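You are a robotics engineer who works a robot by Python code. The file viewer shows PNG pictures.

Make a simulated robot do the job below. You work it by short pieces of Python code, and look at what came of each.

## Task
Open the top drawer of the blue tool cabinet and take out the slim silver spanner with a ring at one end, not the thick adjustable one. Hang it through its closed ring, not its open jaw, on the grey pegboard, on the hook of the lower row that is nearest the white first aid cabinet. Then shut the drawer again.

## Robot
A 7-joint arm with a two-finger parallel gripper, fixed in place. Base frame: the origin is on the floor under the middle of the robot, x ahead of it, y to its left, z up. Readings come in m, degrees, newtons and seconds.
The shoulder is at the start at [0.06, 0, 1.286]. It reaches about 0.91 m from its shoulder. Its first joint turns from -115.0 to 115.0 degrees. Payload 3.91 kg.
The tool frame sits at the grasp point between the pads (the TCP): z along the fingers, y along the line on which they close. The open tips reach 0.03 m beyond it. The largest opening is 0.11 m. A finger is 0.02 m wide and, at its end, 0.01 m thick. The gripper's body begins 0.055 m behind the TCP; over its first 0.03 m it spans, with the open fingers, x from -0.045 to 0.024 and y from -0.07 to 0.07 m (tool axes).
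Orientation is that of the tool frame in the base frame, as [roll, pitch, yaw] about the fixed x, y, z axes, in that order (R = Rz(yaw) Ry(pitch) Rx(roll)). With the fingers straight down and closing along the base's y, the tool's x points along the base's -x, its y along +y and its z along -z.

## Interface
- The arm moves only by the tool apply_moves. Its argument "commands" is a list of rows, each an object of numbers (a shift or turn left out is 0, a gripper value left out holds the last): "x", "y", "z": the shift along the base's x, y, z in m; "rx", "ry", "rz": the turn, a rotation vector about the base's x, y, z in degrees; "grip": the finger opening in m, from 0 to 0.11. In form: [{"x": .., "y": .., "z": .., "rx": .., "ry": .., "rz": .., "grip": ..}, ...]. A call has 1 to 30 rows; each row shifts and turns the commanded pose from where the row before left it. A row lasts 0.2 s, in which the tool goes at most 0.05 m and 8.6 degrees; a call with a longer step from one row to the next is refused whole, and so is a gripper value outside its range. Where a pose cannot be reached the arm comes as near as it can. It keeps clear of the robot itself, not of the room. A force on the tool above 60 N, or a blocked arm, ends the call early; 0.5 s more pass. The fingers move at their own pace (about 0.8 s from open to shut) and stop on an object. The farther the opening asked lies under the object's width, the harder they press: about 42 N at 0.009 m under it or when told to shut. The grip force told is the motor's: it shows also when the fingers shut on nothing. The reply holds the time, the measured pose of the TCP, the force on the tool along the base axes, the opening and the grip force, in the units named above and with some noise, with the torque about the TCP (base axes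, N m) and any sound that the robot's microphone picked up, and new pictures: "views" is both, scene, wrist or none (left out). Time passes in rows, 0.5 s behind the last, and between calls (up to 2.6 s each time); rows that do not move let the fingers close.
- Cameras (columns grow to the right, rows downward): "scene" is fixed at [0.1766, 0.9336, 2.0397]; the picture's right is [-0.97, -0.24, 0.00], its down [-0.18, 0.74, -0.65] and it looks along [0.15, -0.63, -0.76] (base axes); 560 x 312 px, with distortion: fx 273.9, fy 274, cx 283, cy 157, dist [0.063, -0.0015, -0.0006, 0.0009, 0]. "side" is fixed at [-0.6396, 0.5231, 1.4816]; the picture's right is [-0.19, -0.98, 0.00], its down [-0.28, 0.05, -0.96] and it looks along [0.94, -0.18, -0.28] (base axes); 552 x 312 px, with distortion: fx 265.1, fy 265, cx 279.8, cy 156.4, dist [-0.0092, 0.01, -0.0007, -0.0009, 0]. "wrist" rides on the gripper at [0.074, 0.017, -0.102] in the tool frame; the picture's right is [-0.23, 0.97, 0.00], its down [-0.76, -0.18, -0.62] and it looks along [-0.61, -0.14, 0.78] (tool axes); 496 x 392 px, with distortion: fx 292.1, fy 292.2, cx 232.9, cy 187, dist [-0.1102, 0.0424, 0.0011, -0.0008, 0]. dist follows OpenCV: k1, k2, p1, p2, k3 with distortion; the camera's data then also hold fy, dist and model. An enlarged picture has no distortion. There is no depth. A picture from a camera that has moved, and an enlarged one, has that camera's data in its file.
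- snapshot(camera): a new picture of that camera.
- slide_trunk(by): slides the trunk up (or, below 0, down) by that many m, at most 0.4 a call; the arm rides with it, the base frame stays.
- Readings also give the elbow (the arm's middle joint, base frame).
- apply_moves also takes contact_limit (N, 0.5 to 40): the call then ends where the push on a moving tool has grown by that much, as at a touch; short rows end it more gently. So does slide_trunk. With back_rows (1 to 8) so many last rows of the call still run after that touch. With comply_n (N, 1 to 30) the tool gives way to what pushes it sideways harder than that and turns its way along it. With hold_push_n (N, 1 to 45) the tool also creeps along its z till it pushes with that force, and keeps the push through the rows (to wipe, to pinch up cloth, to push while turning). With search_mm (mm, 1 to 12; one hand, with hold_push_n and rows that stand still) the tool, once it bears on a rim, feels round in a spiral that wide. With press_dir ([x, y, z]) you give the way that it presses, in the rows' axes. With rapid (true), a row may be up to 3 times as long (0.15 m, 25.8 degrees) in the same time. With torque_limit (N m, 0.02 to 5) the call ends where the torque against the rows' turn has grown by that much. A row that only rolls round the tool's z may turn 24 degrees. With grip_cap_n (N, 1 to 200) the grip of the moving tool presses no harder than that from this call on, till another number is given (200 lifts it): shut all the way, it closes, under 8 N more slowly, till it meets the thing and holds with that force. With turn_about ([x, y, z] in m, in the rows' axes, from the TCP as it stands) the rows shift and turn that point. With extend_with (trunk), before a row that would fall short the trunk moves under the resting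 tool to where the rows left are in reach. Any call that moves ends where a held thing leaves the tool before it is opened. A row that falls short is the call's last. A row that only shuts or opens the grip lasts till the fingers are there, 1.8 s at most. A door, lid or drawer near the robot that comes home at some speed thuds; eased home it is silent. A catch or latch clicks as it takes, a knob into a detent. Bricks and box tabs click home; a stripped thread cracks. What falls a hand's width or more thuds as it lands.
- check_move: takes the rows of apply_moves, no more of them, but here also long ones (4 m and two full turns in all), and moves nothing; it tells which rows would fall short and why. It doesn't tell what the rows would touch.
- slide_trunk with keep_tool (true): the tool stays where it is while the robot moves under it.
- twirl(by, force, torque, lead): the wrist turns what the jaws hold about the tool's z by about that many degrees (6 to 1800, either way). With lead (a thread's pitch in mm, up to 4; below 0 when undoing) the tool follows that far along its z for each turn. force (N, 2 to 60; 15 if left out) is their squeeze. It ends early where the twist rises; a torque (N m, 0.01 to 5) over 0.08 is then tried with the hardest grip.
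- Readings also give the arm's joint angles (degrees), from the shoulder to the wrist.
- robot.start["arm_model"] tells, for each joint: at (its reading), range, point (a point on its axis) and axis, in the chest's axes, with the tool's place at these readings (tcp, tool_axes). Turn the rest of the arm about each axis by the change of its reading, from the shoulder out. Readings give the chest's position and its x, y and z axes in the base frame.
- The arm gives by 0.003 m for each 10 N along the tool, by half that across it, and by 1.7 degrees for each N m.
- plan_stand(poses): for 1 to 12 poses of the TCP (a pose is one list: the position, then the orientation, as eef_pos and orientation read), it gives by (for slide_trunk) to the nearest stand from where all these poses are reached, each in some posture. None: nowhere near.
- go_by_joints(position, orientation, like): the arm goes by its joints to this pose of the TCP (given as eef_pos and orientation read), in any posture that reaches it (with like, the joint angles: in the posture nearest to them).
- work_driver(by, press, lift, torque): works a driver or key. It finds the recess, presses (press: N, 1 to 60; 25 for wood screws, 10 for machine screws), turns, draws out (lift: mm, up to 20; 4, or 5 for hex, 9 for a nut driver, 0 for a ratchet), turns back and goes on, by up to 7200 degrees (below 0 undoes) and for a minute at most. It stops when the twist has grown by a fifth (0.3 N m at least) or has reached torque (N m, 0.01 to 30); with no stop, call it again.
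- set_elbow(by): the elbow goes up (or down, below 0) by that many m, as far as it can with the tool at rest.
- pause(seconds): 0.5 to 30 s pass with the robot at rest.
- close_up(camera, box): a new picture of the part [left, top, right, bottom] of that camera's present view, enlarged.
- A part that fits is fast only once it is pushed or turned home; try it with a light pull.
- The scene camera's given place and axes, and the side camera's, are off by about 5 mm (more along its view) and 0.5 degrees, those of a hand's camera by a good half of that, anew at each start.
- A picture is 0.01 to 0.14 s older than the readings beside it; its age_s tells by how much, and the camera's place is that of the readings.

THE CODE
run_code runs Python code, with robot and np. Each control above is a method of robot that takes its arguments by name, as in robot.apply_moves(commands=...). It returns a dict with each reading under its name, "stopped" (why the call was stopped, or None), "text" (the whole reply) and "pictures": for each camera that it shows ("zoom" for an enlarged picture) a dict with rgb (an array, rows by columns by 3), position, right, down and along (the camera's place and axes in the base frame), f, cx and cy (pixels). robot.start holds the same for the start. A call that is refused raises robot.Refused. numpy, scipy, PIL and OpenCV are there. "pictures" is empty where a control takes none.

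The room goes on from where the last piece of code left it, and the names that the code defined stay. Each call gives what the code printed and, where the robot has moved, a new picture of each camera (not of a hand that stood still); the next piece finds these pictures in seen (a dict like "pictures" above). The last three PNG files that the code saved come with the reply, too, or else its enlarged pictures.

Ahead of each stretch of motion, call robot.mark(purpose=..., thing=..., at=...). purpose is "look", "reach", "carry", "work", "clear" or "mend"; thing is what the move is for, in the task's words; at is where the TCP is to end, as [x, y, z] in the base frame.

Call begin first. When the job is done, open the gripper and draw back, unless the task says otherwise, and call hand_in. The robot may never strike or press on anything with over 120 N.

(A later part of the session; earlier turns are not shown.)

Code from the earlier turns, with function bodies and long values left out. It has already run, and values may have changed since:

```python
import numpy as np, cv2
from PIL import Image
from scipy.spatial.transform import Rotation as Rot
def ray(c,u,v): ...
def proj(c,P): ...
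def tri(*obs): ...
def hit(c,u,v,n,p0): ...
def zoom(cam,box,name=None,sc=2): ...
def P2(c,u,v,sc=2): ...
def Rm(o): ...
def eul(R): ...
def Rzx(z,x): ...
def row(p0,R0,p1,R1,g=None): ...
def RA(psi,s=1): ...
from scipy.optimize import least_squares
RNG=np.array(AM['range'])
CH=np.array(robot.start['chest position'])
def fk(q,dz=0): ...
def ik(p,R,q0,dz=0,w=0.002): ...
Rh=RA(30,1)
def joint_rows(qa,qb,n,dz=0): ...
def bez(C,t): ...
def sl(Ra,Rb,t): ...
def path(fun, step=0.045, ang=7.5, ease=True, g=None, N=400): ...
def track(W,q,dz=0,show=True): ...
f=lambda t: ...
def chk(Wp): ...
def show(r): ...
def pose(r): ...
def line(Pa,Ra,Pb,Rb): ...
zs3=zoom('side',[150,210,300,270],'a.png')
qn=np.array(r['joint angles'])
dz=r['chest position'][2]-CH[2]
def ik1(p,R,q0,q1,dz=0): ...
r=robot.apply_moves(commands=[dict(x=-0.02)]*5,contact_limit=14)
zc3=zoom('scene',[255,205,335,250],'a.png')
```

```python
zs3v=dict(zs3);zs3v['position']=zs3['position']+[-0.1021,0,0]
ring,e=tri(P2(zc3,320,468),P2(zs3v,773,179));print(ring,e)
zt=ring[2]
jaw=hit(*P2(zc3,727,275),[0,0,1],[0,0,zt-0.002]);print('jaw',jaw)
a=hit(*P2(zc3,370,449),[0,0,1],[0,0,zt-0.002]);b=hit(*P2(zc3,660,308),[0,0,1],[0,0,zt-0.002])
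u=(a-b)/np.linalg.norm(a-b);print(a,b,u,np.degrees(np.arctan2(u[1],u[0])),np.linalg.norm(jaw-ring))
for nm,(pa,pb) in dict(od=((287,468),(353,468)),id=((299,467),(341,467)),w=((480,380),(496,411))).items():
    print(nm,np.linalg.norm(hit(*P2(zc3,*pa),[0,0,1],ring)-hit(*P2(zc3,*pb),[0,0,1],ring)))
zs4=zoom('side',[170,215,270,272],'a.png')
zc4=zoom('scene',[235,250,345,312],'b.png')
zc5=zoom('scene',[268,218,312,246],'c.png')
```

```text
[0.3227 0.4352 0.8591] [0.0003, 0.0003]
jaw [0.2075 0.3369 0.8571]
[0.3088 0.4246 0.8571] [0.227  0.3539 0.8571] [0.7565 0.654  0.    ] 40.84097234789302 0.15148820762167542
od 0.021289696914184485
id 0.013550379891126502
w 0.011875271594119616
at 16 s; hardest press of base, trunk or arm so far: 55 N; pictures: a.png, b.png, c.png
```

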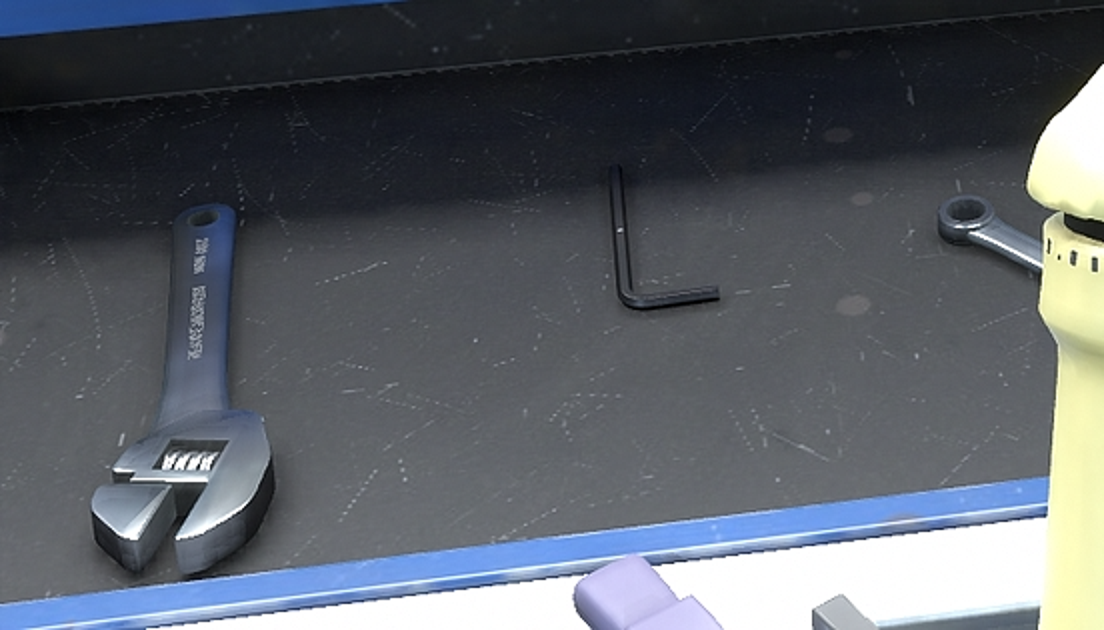

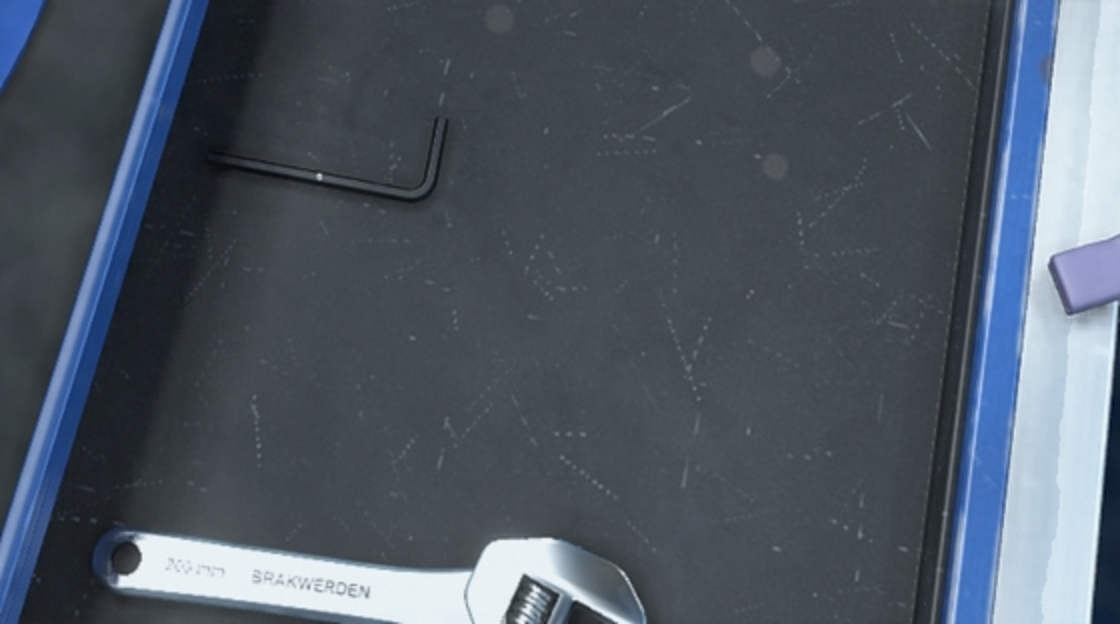

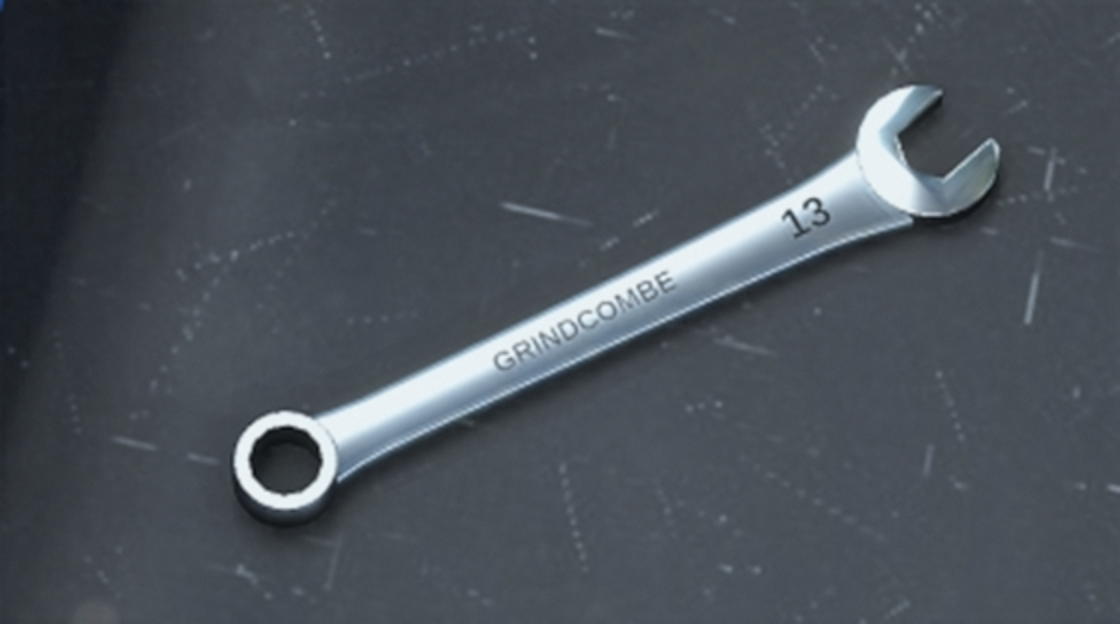

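```python
P,R=pose(r)
Rp=Rzx([0,0,-1],-u)
gp=ring-0.047*u
PRE=np.array([gp[0],gp[1],0.925])
P1=np.array([-0.018,0.548,0.917])
def ss(t): t=np.clip(t,0,1);return t*t*(3-2*t)
def f(t):
    if t<0.1: return P+(P1-P)*t/0.1,R
    s=(t-0.1)/0.9
    return bez([P1,[-0.035,0.55,1.04],[0.10,0.52,1.09],[PRE[0]-0.01,PRE[1]+0.005,1.04],PRE],s),sl(R,Rp,np.clip((s-0.04)/0.86,0,1))
rowsB,W=path(f,g=0.046)
print(len(rowsB),robot.check_move(commands=rowsB+[dict(z=-0.045)])['text'])
track(W,np.array(r['joint angles']));
def hand_pts(P,R,g=0.046):
    L=[[sx*0.01,sy*(g/2+0.012),z] for sx in(-1,1) for sy in(-1,1) for z in (0.03,0,-0.03)]
    L+=[[x,y,z] for x in(-0.045,0.03) for y in(-0.07,0.07) for z in(-0.055,-0.12)]
    L+=[[0.074+a,0.017+b,-0.102+c] for a in(-.02,.025) for b in (-.02,.02) for c in(-.03,.01)]
    return P+np.array(L)@R.T
def dbox(p,lo,hi): return np.linalg.norm(np.maximum(0,np.maximum(np.array(lo)-p,p-np.array(hi))),axis=1).min()
print([ (round(dbox(hand_pts(a,b),[0.027,0.23,0.84],[0.085,0.87,0.93]),3),round(dbox(hand_pts(a,b),[0.39,0.2,0.],[0.86,0.89,0.97]),3)) for a,b in W])
print(dbox(hand_pts(np.array([gp[0],gp[1],0.88]),Rp),[0.39,0.2,0.93],[0.86,0.89,0.97]))
```

```text
21 every row is in reach
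[0.02  0.548 0.916] [0.87 0.49 0.  ] [-103.   99.   20.   69.   66. -104.   71.] 0.0
[-0.004  0.548  0.917] [0.87 0.49 0.  ] [-106.   99.   22.   66.   67. -105.   69.] 0.0
[-0.019  0.548  0.941] [ 0.86  0.51 -0.01] [-106.   95.   23.   70.   68. -106.   69.] 0.0
[-0.016  0.547  0.962] [ 0.82  0.57 -0.08] [-104.   90.   23.   81.   66. -103.   67.] 0.0
[-0.009  0.544  0.98 ] [ 0.77  0.62 -0.15] [-102.   84.   23.   90.   64. -100.   65.] 0.0
[0.001 0.541 0.996] [ 0.72  0.66 -0.23] [-99.  79.  24.  98.  62. -96.  63.] 0.0
[0.014 0.536 1.01 ] [ 0.66  0.68 -0.3 ] [-96.  74.  24. 106.  59. -91.  60.] 0.0
[0.029 0.53  1.022] [ 0.61  0.7  -0.38] [-92.  70.  24. 112.  55. -86.  57.] 0.0
[0.047 0.523 1.031] [ 0.54  0.7  -0.46] [-89.  66.  23. 118.  52. -80.  54.] 0.0
[0.067 0.515 1.038] [ 0.48  0.69 -0.54] [-85.  62.  23. 122.  48. -73.  50.] 0.0
[0.088 0.506 1.042] [ 0.42  0.67 -0.61] [-80.  58.  22. 126.  43. -65.  46.] 0.0
[0.11  0.496 1.044] [ 0.36  0.64 -0.68] [-76.  55.  21. 128.  39. -57.  41.] 0.0
[0.133 0.486 1.043] [ 0.3   0.59 -0.75] [-72.  52.  20. 129.  35. -48.  36.] 0.0
[0.156 0.475 1.04 ] [ 0.24  0.54 -0.81] [-68.  50.  18. 129.  32. -39.  32.] 0.0
[0.179 0.464 1.035] [ 0.19  0.47 -0.86] [-65.  49.  15. 127.  28. -30.  27.] 0.0
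[0.2   0.453 1.027] [ 0.14  0.4  -0.91] [-63.  49.  12. 125.  26. -20.  22.] 0.0
[0.221 0.442 1.017] [ 0.1   0.32 -0.94] [-63.  49.   8. 122.  23. -11.  18.] 0.0
[0.24  0.432 1.005] [ 0.06  0.23 -0.97] [-63.  51.   4. 118.  21.  -3.  15.] 0.0
[0.256 0.422 0.991] [ 0.03  0.14 -0.99] [-64.  53.   0. 114.  18.   5.  12.] 0.0
[0.269 0.415 0.974] [ 0.01  0.04 -1.  ] [-65.  56.  -3. 109.  14.  13.  10.] 0.0
[0.284 0.406 0.944] [-0.  0. -1.] [-64.  61.  -3. 106.  13.  14.   9.] 0.0
[0.287 0.405 0.925] [-0.  0. -1.] [-63.  63.  -3. 105.  13.  12.   8.] 0.0
[(np.float64(0.0), np.float64(0.339)), (np.float64(0.0), np.float64(0.362)), (np.float64(0.015), np.float64(0.378)), (np.float64(0.013), np.float64(0.376)), (np.float64(0.015), np.float64(0.37)), (np.float64(0.027), np.float64(0.361)), (np.float64(0.036), np.float64(0.349)), (np.float64(0.047), np.float64(0.334)), (np.float64(0.055), np.float64(0.317)), (np.float64(0.061), np.float64(0.298)), (np.float64(0.066), np.float64(0.278)), (np.float64(0.075), np.float64(0.256)), (np.float64(0.087), np.float64(0.234)), (np.float64(0.102), np.float64(0.211)), (np.float64(0.119), np.float64(0.186)), (np.float64(0.125), np.float64(0.162)), (np.float64(0.132), np.float64(0.139)), (np.float64(0.139), np.float64(0.116)), (np.float64(0.147), np.float64(0.094)), (np.float64(0.154), np.float64(0.072)), (np.float64(0.145), np.float64(0.039)), (np.float64(0.135), np.float64(0.025))]
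0.023000538183228003
at 16 s; hardest press of base, trunk or arm so far: 55 N; pictures: scene, wrist, side
```

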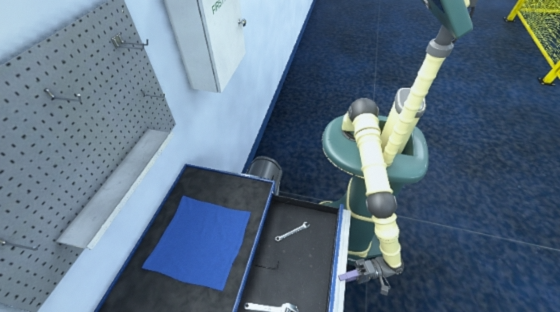

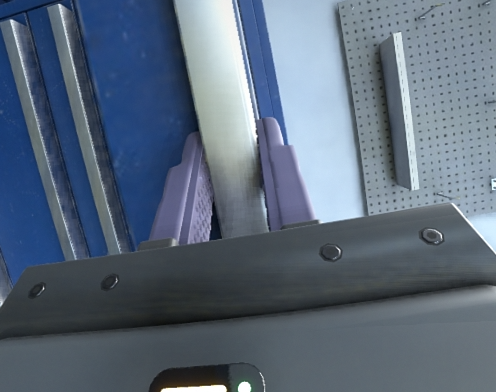

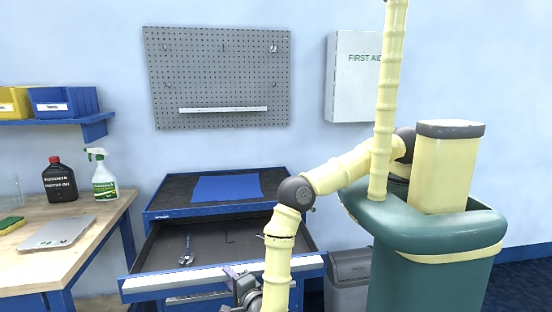

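```python
R1=RA(37,1)
def f(s):
    return bez([P1,[-0.035,0.55,1.04],[0.10,0.52,1.09],[PRE[0]-0.01,PRE[1]+0.005,1.04],PRE],s),sl(R1,Rp,np.clip((s-0.04)/0.86,0,1))
rowsB,W=path(f,g=0.046)
ra,Wa=path(line(P,R,P1,R1),step=0.02,ease=False,g=0.046)
print(robot.check_move(commands=ra+rowsB)['text'],len(ra+rowsB))
print([ round(float(dbox(hand_pts(a,b),[0.027,0.23,0.84],[0.085,0.87,0.93])),3) for a,b in W])
robot.mark(purpose='clear',thing='top drawer handle',at=P1.tolist())
r=robot.apply_moves(commands=[dict(grip=0.046)]+ra);show(r)
if r['stopped'] is None:
    robot.mark(purpose='reach',thing='slim silver ring spanner',at=[float(gp[0]),float(gp[1]),0.881])
    r=robot.apply_moves(commands=rowsB);show(r)
```

```text
every row is in reach 21
[0.015, 0.016, 0.015, 0.016, 0.029, 0.038, 0.049, 0.057, 0.063, 0.069, 0.08, 0.095, 0.112, 0.122, 0.129, 0.137, 0.146, 0.154, 0.146, 0.135]
{'stopped': None, 'time_s': 17.8, 'eef_pos': [-0.0198, 0.5472, 0.9182], 'orientation': [89.8, 0.1, 126.8], 'wrist_force': [0.7, 0.3, 0.6], 'moment': [0.03, 0.03, 0.01], 'grip_width': 0.0458, 'grasp_force': 0.1, 'joint angles': [-102.8, 98.8, 26.3, 72.6, 56.5, -108.6, 69.9], 'elbow': [-0.0394, 0.3648, 1.1903], 'chest position': [0.0004, -0.0002, 1.2813]}
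{'stopped': None, 'time_s': 22.1, 'eef_pos': [0.2869, 0.4031, 0.9257], 'orientation': [179.9, 0.0, -139.0], 'wrist_force': [1.1, -0.7, -0.1], 'moment': [0.03, 0.01, 0.03], 'grip_width': 0.0458, 'grasp_force': 0.0, 'joint angles': [-63.3, 62.7, -3.6, 105.6, 15.8, 12.1, 5.1], 'elbow': [0.224, 0.3222, 1.4268], 'chest position': [0.0004, -0.0003, 1.2813]}
at 22 s; hardest press of base, trunk or arm so far: 55 N; pictures: scene, wrist, side
```

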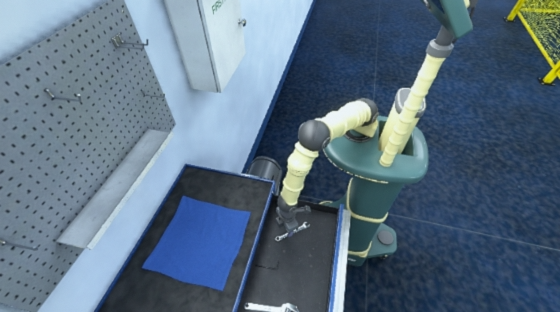

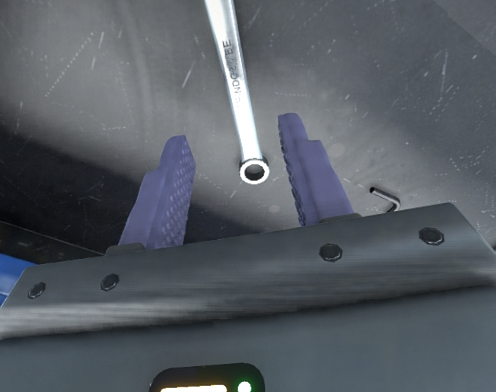

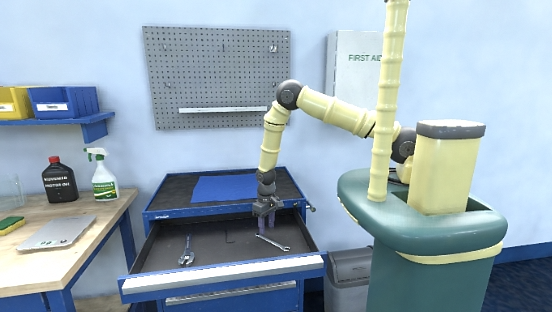

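```python
zw2=zoom('wrist',[150,0,350,200],'a.png')
zs5=zoom('side',[230,210,310,260],'b.png')
zc6=zoom('scene',[255,205,335,250],'c.png')
P,R=pose(r)
for s in (1,-1):
    for sx in (1,-1):
        t=P+R@[sx*0.01,s*0.0229,0.03]
        print(s,sx,t,proj(zw2,t)*2+.5,proj(zs5,t)*2+.5,proj(zc6,t)*2+.5)
print(proj(zw2,ring)*2+.5,proj(zs5,ring)*2+.5,proj(zc6,ring)*2+.5)
```

```text
1 1 [0.2643 0.4139 0.8957] [[582.4875 446.6002]] [[479.0522 298.8344]] [[514.1937 397.485 ]]
1 -1 [0.2794 0.427  0.8957] [[601.8558 576.2503]] [[431.5937 276.7174]] [[458.3405 424.9228]]
-1 1 [0.2943 0.3793 0.8957] [[249.4637 517.7335]] [[573.1518 236.1791]] [[446.7416 278.8491]]
-1 -1 [0.3094 0.3924 0.8957] [[293.5105 636.6852]] [[526.1733 215.4524]] [[391.7582 305.1313]]
[[488.1012 668.8368]] [[393.694  304.6557]] [[320.2092 466.8961]]
at 22 s; hardest press of base, trunk or arm so far: 55 N; pictures: a.png, b.png, c.png
```

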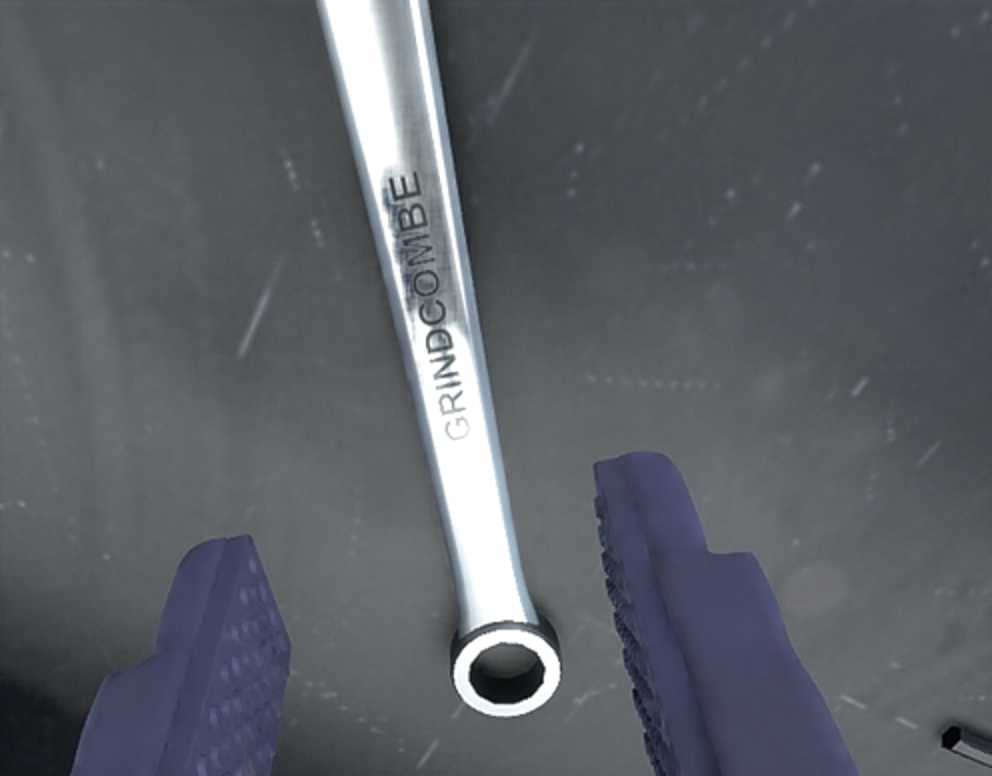

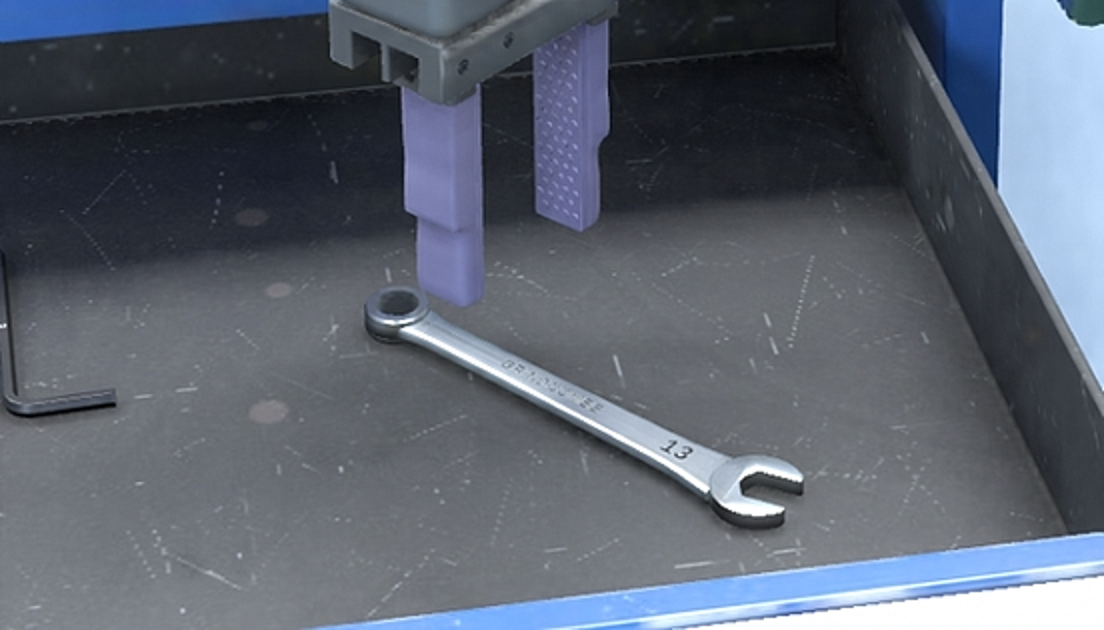

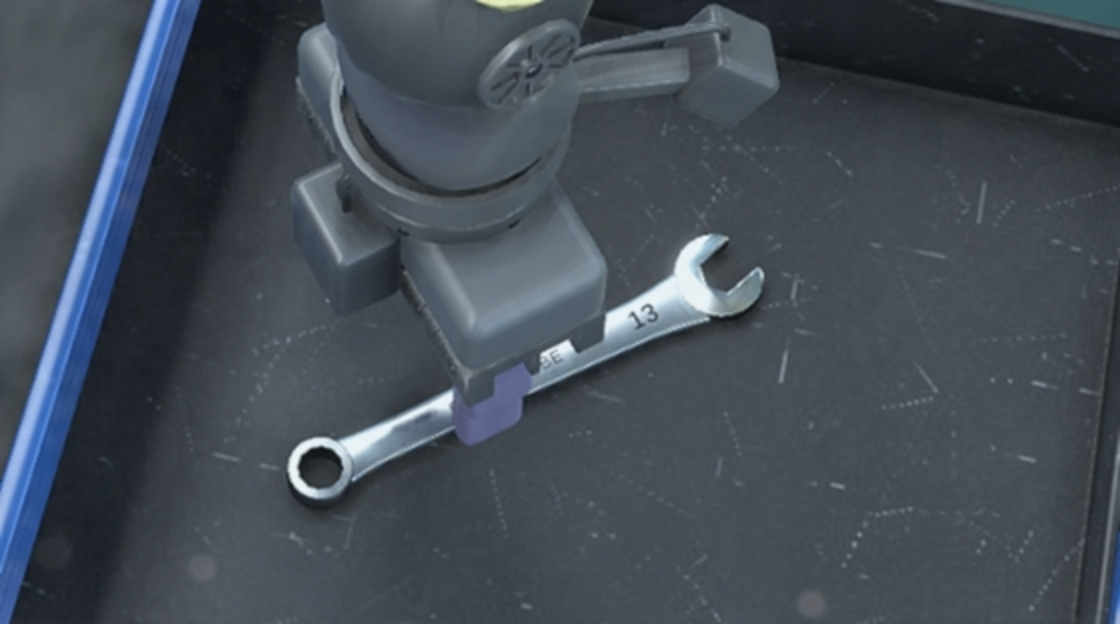

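```python
for sx in (1,-1): print(proj(zc6,P+R@[sx*0.01,0.0329,0.03])*2+.5)
rg,e=tri(P2(zs5,389,305),P2(zc6,327,472),P2(zw2,504,655));print(rg,e,R.T@(rg-P))
print(tri(P2(zs5,389,305),P2(zc6,327,472)))
zsh=rg[2]-0.0025
m1=hit(*P2(zw2,376-3,2-16),[0,0,1],[0,0,zsh]);m2=hit(*P2(zw2,486-3,560-16),[0,0,1],[0,0,zsh])
print(R.T@(m1-P),R.T@(m2-P),R.T@(hit(*P2(zw2,504,655),[0,0,1],rg)-P))
print('ring thickness',hit(*P2(zs5,385,345),[1,0,0],rg+[-0.0105,0,0])-hit(*P2(zs5,388,323),[1,0,0],rg+[-0.0105,0,0]))
```

```text
[[529.3129 424.077 ]]
[[473.2667 451.7772]]
[0.3194 0.4367 0.8601] [0.001, 0.0006, 0.0015] [-0.0466  0.0039  0.0656]
(array([0.3199, 0.4371, 0.8609]), [0.0, 0.0])
[0.062  0.0068 0.0681] [-0.022   0.0049  0.0681] [-0.0449  0.0043  0.0656]
ring thickness [ 0.      0.0012 -0.0081]
at 22 s; hardest press of base, trunk or arm so far: 55 N; pictures: none, as the robot has not moved
```

```python
Rg=Rot.from_euler('z',-0.8,degrees=True).as_matrix()@R
G=P+R@[0.0005,0.0047,0];G[2]=0.886
rows,W=path(line(P,R,G,Rg),step=0.02,g=0.032)
robot.mark(purpose='reach',thing='slim silver ring spanner',at=[float(G[0]),float(G[1]),0.882])
r=robot.apply_moves(commands=rows);show(r)
r=robot.apply_moves(commands=[dict(z=-0.0012)]*7,contact_limit=2.5);show(r)
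zs5=zoom('side',[230,210,310,260],'b.png')
zw2=zoom('wrist',[150,60,350,260],'a.png')
```

```text
{'stopped': None, 'time_s': 23.0, 'eef_pos': [0.282, 0.4061, 0.885], 'orientation': [180.0, -0.3, -140.1], 'wrist_force': [0.3, -0.6, -0.1], 'moment': [-0.01, 0.05, 0.0], 'grip_width': 0.0318, 'grasp_force': 0.1, 'joint angles': [-63.5, 68.4, -3.0, 102.1, 16.5, 10.0, 6.1], 'elbow': [0.229, 0.3369, 1.3918], 'chest position': [0.0005, -0.0001, 1.2814]}
{'stopped': "stopped in row 6: the force on the tool changed by as much as was asked; the commanded pose now lies on the row's line, as far along as the tool got", 'time_s': 24.6, 'eef_pos': [0.2835, 0.4077, 0.8831], 'orientation': [180.0, -0.1, -139.9], 'wrist_force': [-0.1, -0.5, 1.4], 'moment': [-0.04, 0.0, 0.01], 'grip_width': 0.0318, 'grasp_force': 0.1, 'joint angles': [-63.4, 68.9, -3.0, 101.6, 16.4, 10.0, 6.1], 'elbow': [0.23, 0.3388, 1.3898], 'chest position': [0.0003, -0.0003, 1.2813]}
at 25 s; hardest press of base, trunk or arm so far: 55 N; pictures: scene, wrist, side, b.png, a.png
```

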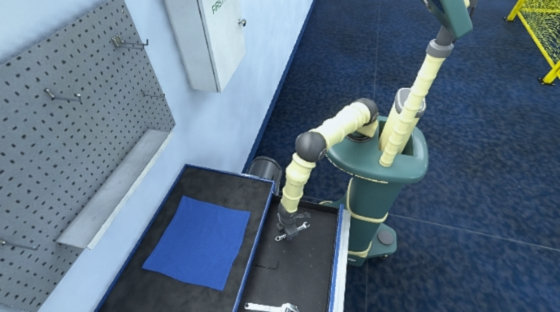

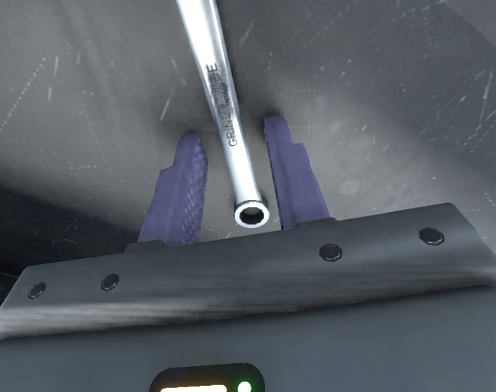

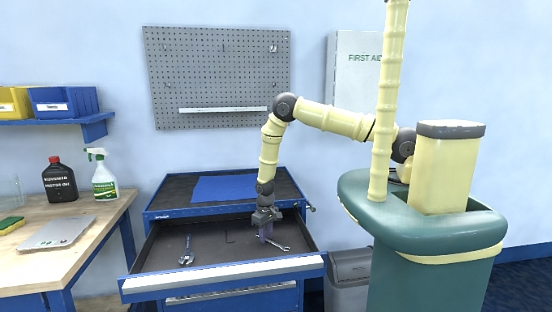

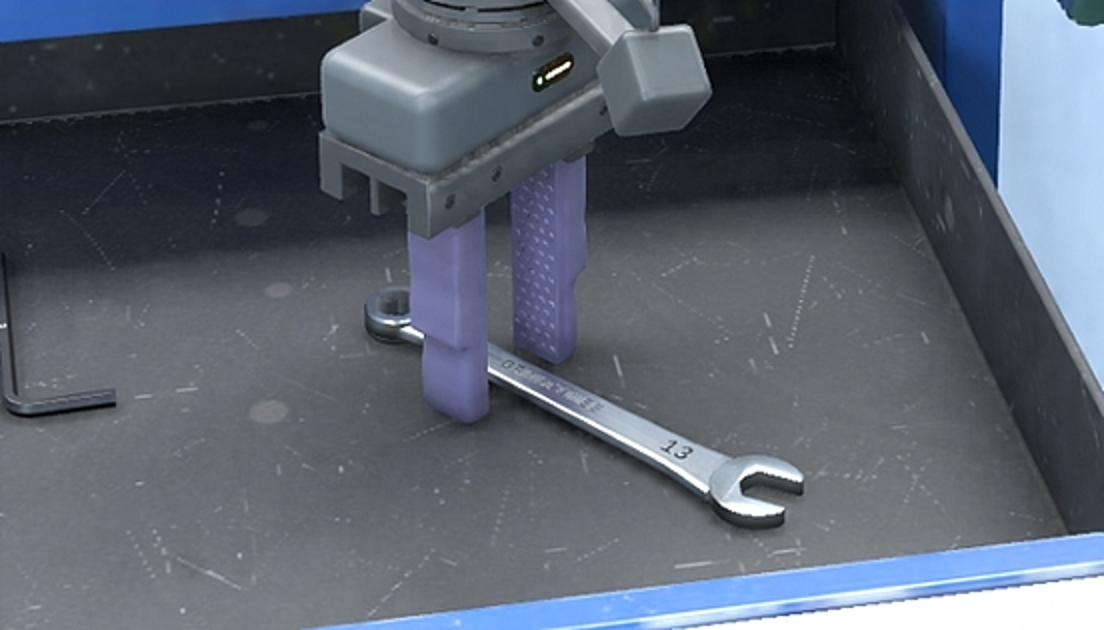

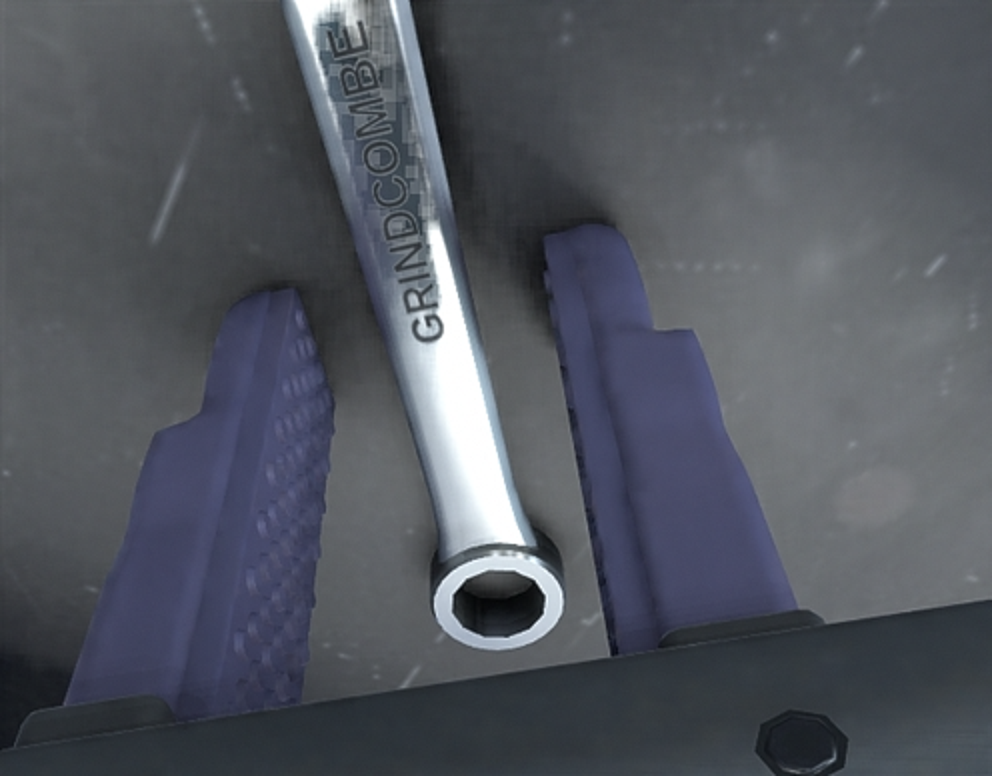

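```python
r=robot.apply_moves(commands=[dict(z=0.0005,grip=0.022),dict(grip=0.0)]);show(r)
Pg,Rgm=pose(r)
zs5=zoom('side',[230,210,310,260],'b.png')
zw3=zoom('wrist',[150,60,350,260],'a.png')
zc6=zoom('scene',[255,205,335,250],'c.png')
```

```text
{'stopped': None, 'time_s': 25.6, 'eef_pos': [0.283, 0.4076, 0.8813], 'orientation': [-179.9, -0.1, -139.9], 'wrist_force': [0.3, -0.2, 0.3], 'moment': [0.0, 0.02, -0.05], 'grip_width': 0.0118, 'grasp_force': 41.7, 'joint angles': [-63.6, 68.8, -3.1, 101.7, 16.5, 10.1, 6.2], 'elbow': [0.2281, 0.3357, 1.3882], 'chest position': [0.0004, -0.0002, 1.2813]}
at 26 s; hardest press of base, trunk or arm so far: 55 N; pictures: scene, wrist, side, b.png, a.png, c.png
```

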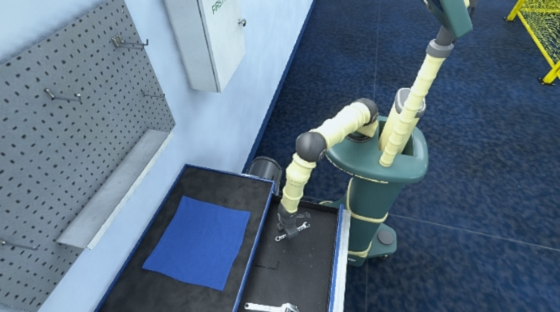

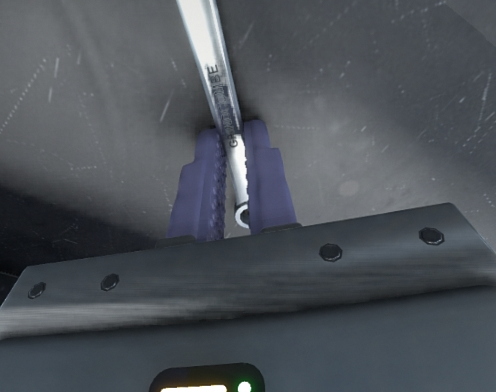

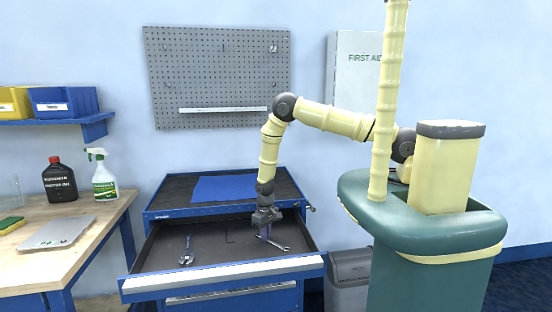

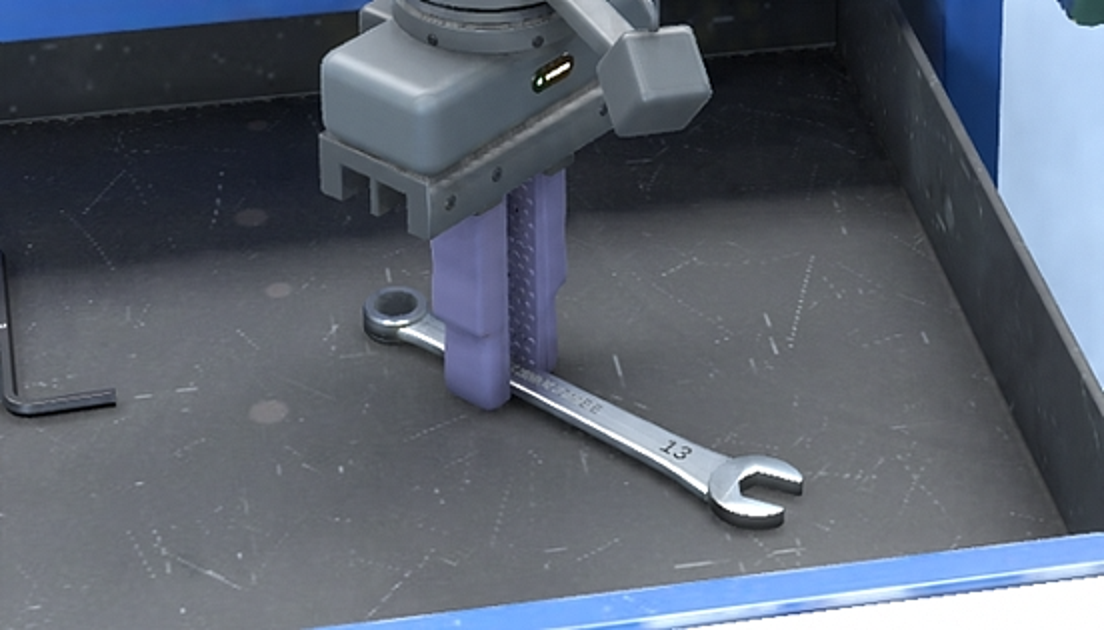

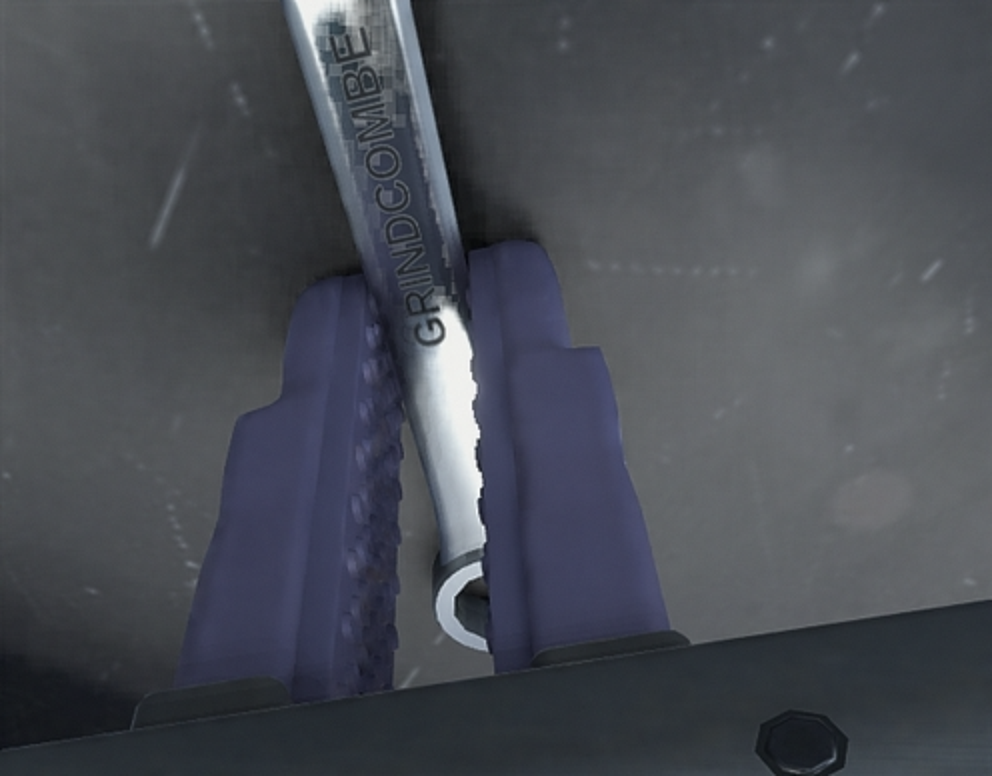

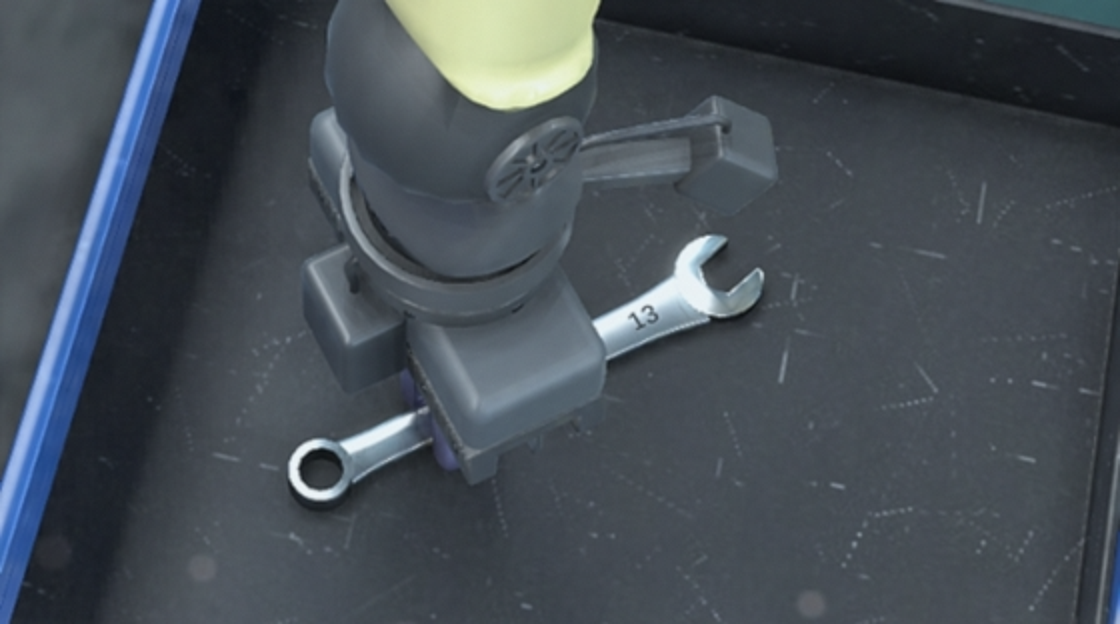

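```python
RING=np.array([-0.0465,0.0,0.0253])
print(Rgm.T@(rg-Pg))
def Rt(th,ph,yaw=0):
    a=np.radians(th)
    return Rot.from_euler('z',yaw,degrees=True).as_matrix()@Rzx([np.cos(a),0,-np.sin(a)],[-np.sin(a),0,-np.cos(a)])@Rot.from_euler('z',-ph,degrees=True).as_matrix()
def crop(c,ctr,half,name,k=8,marks=()):
    u0,v0=int(round(ctr[0]))-half[0],int(round(ctr[1]))-half[1]
    im=c['rgb'][max(v0,0):v0+2*half[1],max(u0,0):u0+2*half[0]];u0=max(u0,0);v0=max(v0,0)
    im=cv2.resize(im,None,fx=k,fy=k,interpolation=cv2.INTER_CUBIC).copy()
    for m in marks:
        cv2.circle(im,(int(round((m[0]-u0+.5)*k-.5)),int(round((m[1]-v0+.5)*k-.5))),2,(255,0,0),-1)
    Image.fromarray(im).save(name)
    return lambda U,V:(c,u0+(U+.5)/k-.5,v0+(V+.5)/k-.5)
def avgzoom(cam,box,n=4):
    cs=[zoom(cam,box) for _ in range(n)];c=dict(cs[0]);c['rgb']=np.mean([x['rgb'].astype(float) for x in cs],0).round().astype(np.uint8);return c
TIP=np.array([0.7516,0.2796,1.4614]);BEND=np.array([0.760,0.2795,1.4435]);ROOT=np.array([0.830,0.2797,1.4398])
BS=[230,60,320,112];BC=[105,70,195,122]
hs=avgzoom('side',BS);hc=avgzoom('scene',BC)
fs=crop(hs,proj(hs,BEND)[0],(50,35),'a.png',10,proj(hs,[TIP,BEND,ROOT]))
fc=crop(hc,proj(hc,(BEND+ROOT)/2)[0],(85,45),'b.png',7,proj(hc,[TIP,BEND,ROOT]))
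print(hs['f'],hc['f'],(TIP-hs['position'])@hs['along'],(TIP-hc['position'])@hc['along'])
Re=Rt(56,30)
PH=TIP-Re@np.array([-0.0465,-0.010,0.055])
P,R=pose(r)
def f(t): return bez([P,P+[0,0,0.22],[0.36,0.36,1.36],PH+[-0.13,0.0,0.03],PH],t),sl(R,Re,ss((t-0.12)/0.85))
rowsC,W=path(f)
Pf=np.array([0.80,0.2796,1.438])-Rt(0,0)@RING
print(PH,len(rowsC),robot.check_move(commands=rowsC+[row(PH,Re,BEND-Rt(30,20)@RING,Rt(30,20)),row(BEND-Rt(30,20)@RING,Rt(30,20),Pf,Rt(0,0))])['text'])
track(W+[(BEND-Rt(30,20)@RING,Rt(30,20)),(Pf,Rt(0,0))],np.array(r['joint angles']));
```

```text
[-0.0466 -0.0012  0.0211]
1600.0 1647.9 1.35962961 0.9399991499999998
[0.6833 0.265  1.4817] 20 every row is in reach
[0.283 0.408 0.881] [-0. -0. -1.] [-64.  70.  -3. 101.  16.  10.   6.] 0.0
[0.283 0.407 0.905] [-0. -0. -1.] [-64.  66.  -4. 103.  16.  11.   6.] 0.0
[0.286 0.406 0.948] [-0. -0. -1.] [-64.  60.  -5. 106.  16.  14.   6.] 0.0
[0.29  0.403 0.99 ] [-0. -0. -1.] [-65.  55.  -6. 108.  15.  18.   6.] 0.0
[0.296 0.4   1.032] [ 0.01 -0.   -1.  ] [-65.  49.  -7. 110.  14.  22.   7.] 0.0
[0.305 0.395 1.074] [ 0.02 -0.   -1.  ] [-66.  44. -10. 111.  13.  26.   7.] 0.0
[0.316 0.389 1.115] [ 0.04  0.   -1.  ] [-67.  39. -12. 111.  11.  30.   8.] 0.0
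[0.328 0.382 1.155] [ 0.07  0.   -1.  ] [-67.  34. -15. 110.   9.  34.   9.] 0.0
[0.343 0.375 1.195] [ 0.11  0.01 -0.99] [-68.  30. -17. 109.   7.  38.  10.] 0.0
[0.36  0.366 1.233] [ 0.15  0.01 -0.99] [-68.  27. -20. 107.   4.  42.  11.] 0.0
[0.38  0.357 1.27 ] [ 0.19  0.01 -0.98] [-69.  24. -22. 105.   1.  45.  11.] 0.0
[0.401 0.347 1.306] [ 0.24  0.01 -0.97] [-68.  22. -24. 102.  -1.  48.  11.] 0.0
[0.425 0.336 1.34 ] [ 0.29  0.01 -0.96] [-67.  20. -26.  98.  -3.  51.  10.] 0.0
[0.451 0.325 1.372] [ 0.34  0.01 -0.94] [-66.  19. -27.  94.  -5.  53.   9.] 0.0
[0.48  0.314 1.401] [ 0.39  0.01 -0.92] [-63.  19. -28.  89.  -5.  55.   7.] 0.0
[0.511 0.302 1.428] [ 0.44  0.01 -0.9 ] [-61.  20. -29.  84.  -5.  56.   4.] 0.0
[0.545 0.291 1.452] [ 0.48  0.01 -0.88] [-57.  22. -29.  78.  -4.  58.   1.] 0.0
[0.582 0.28  1.47 ] [ 0.52  0.   -0.86] [-52.  25. -29.  70.  -2.  59.  -2.] 0.0
[0.622 0.271 1.482] [ 0.55  0.   -0.84] [-46.  30. -28.  61.   0.  61.  -5.] 0.0
[0.664 0.266 1.485] [ 0.56  0.   -0.83] [-40.  36. -27.  49.   3.  65.  -8.] 0.0
[0.683 0.265 1.482] [ 0.56  0.   -0.83] [-37.  40. -26.  42.   5.  68.  -9.] 0.0
[0.716 0.264 1.418] [ 0.87  0.   -0.5 ] [-55.  40. -47.  77.   5.  17.   7.] 0.0
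[0.775 0.28  1.392] [1. 0. 0.] [-59.  60. -62.  78.  36. -19.  17.] 0.0
at 26 s; hardest press of base, trunk or arm so far: 55 N; pictures: scene, wrist, side, a.png, b.png
```

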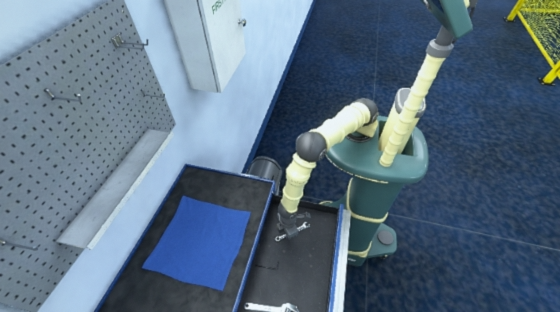

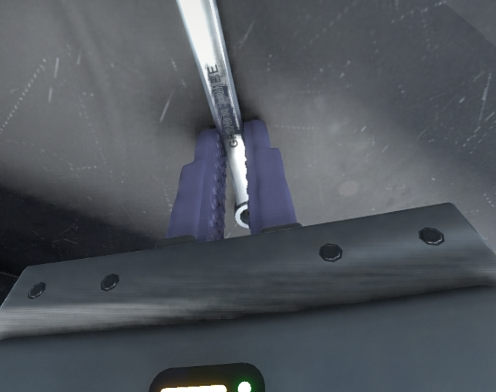

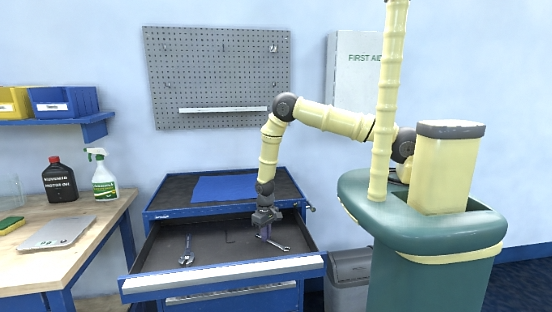

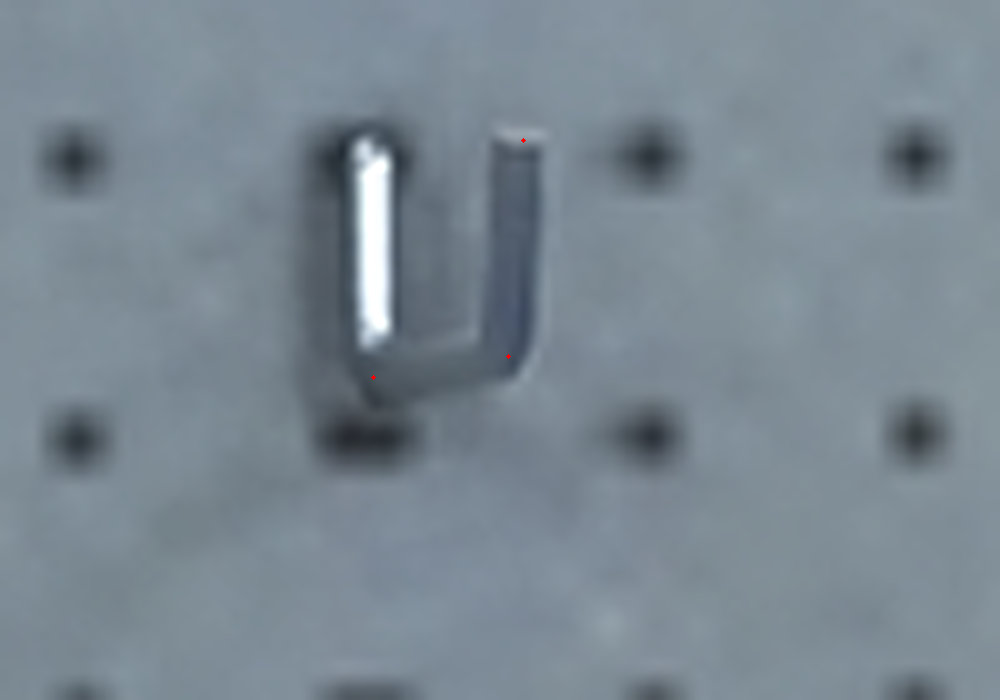

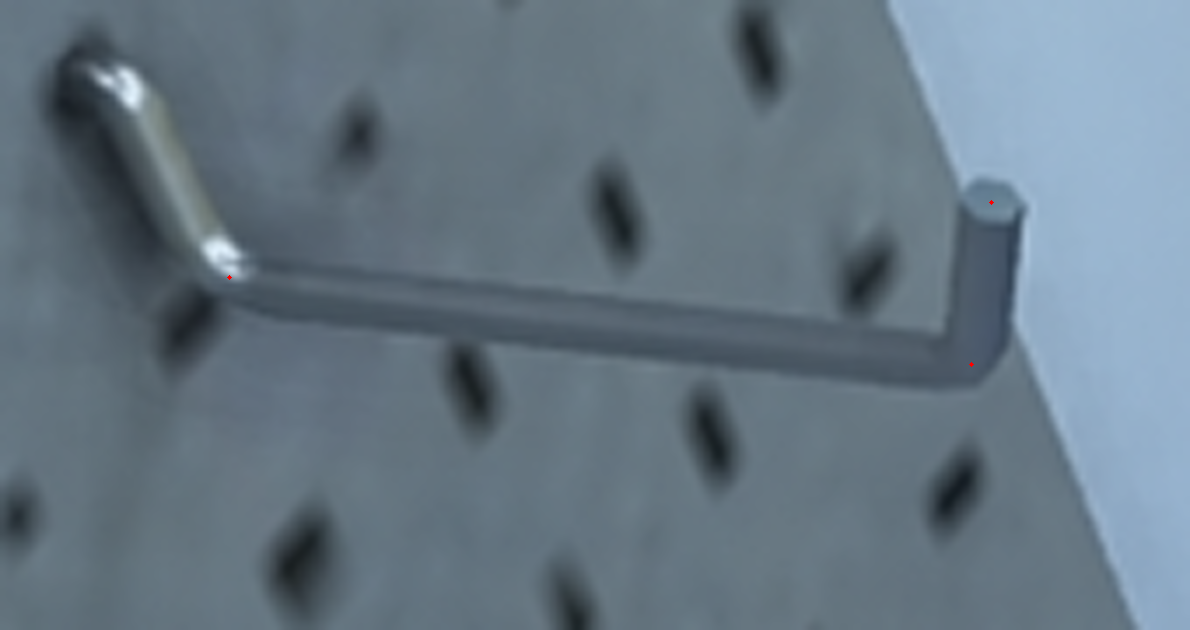

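```python
TIP=tri(fs(519,135),fc(992,201))[0];BEND=tri(fs(505,356),fc(973,366))[0];ROOT=tri(fs(374,378),fc(228,282))[0];print(TIP,BEND,ROOT)
robot.mark(purpose='carry',thing='slim silver ring spanner to the lower hook nearest the first aid cabinet',at=Pf.round(3).tolist())
r=robot.apply_moves(commands=[dict(z=0.006)]+[dict(rowsC[0],z=rowsC[0]['z']-0.006)]+rowsC[1:]+[dict()]);show(r)
hs=avgzoom('side',BS);hc=avgzoom('scene',BC)
P,R=pose(r)
rt=P+R@[-0.0465,0,0.021]
fs=crop(hs,proj(hs,(TIP+rt)/2)[0],(70,50),'a.png',7,proj(hs,[TIP,BEND,rt]))
fc=crop(hc,proj(hc,(TIP+rt)/2)[0],(80,55),'b.png',7,proj(hc,[TIP,BEND,rt]))
zw4=zoom('wrist',[150,60,350,260],'c.png')
print(proj(zw4,[TIP,BEND,rt])*2+.5)
```

```text
[0.7511 0.28   1.4619] [0.7596 0.2798 1.4435] [0.8301 0.2797 1.4396]
{'stopped': None, 'time_s': 30.3, 'eef_pos': [0.6827, 0.2631, 1.4824], 'orientation': [-161.7, 29.0, -145.2], 'wrist_force': [0.0, 0.8, -0.3], 'moment': [0.02, -0.03, -0.01], 'grip_width': 0.0118, 'grasp_force': 41.7, 'joint angles': [-36.0, 40.0, -24.1, 41.2, 4.0, 69.1, -8.9], 'elbow': [0.2889, 0.1489, 1.5553], 'chest position': [0.0001, -0.0004, 1.2811]}
[[440.3122 478.9956]
 [442.778  403.6844]
 [491.9353 598.1379]]
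at 30 s; hardest press of base, trunk or arm so far: 55 N; pictures: scene, wrist, side, a.png, b.png, c.png
```

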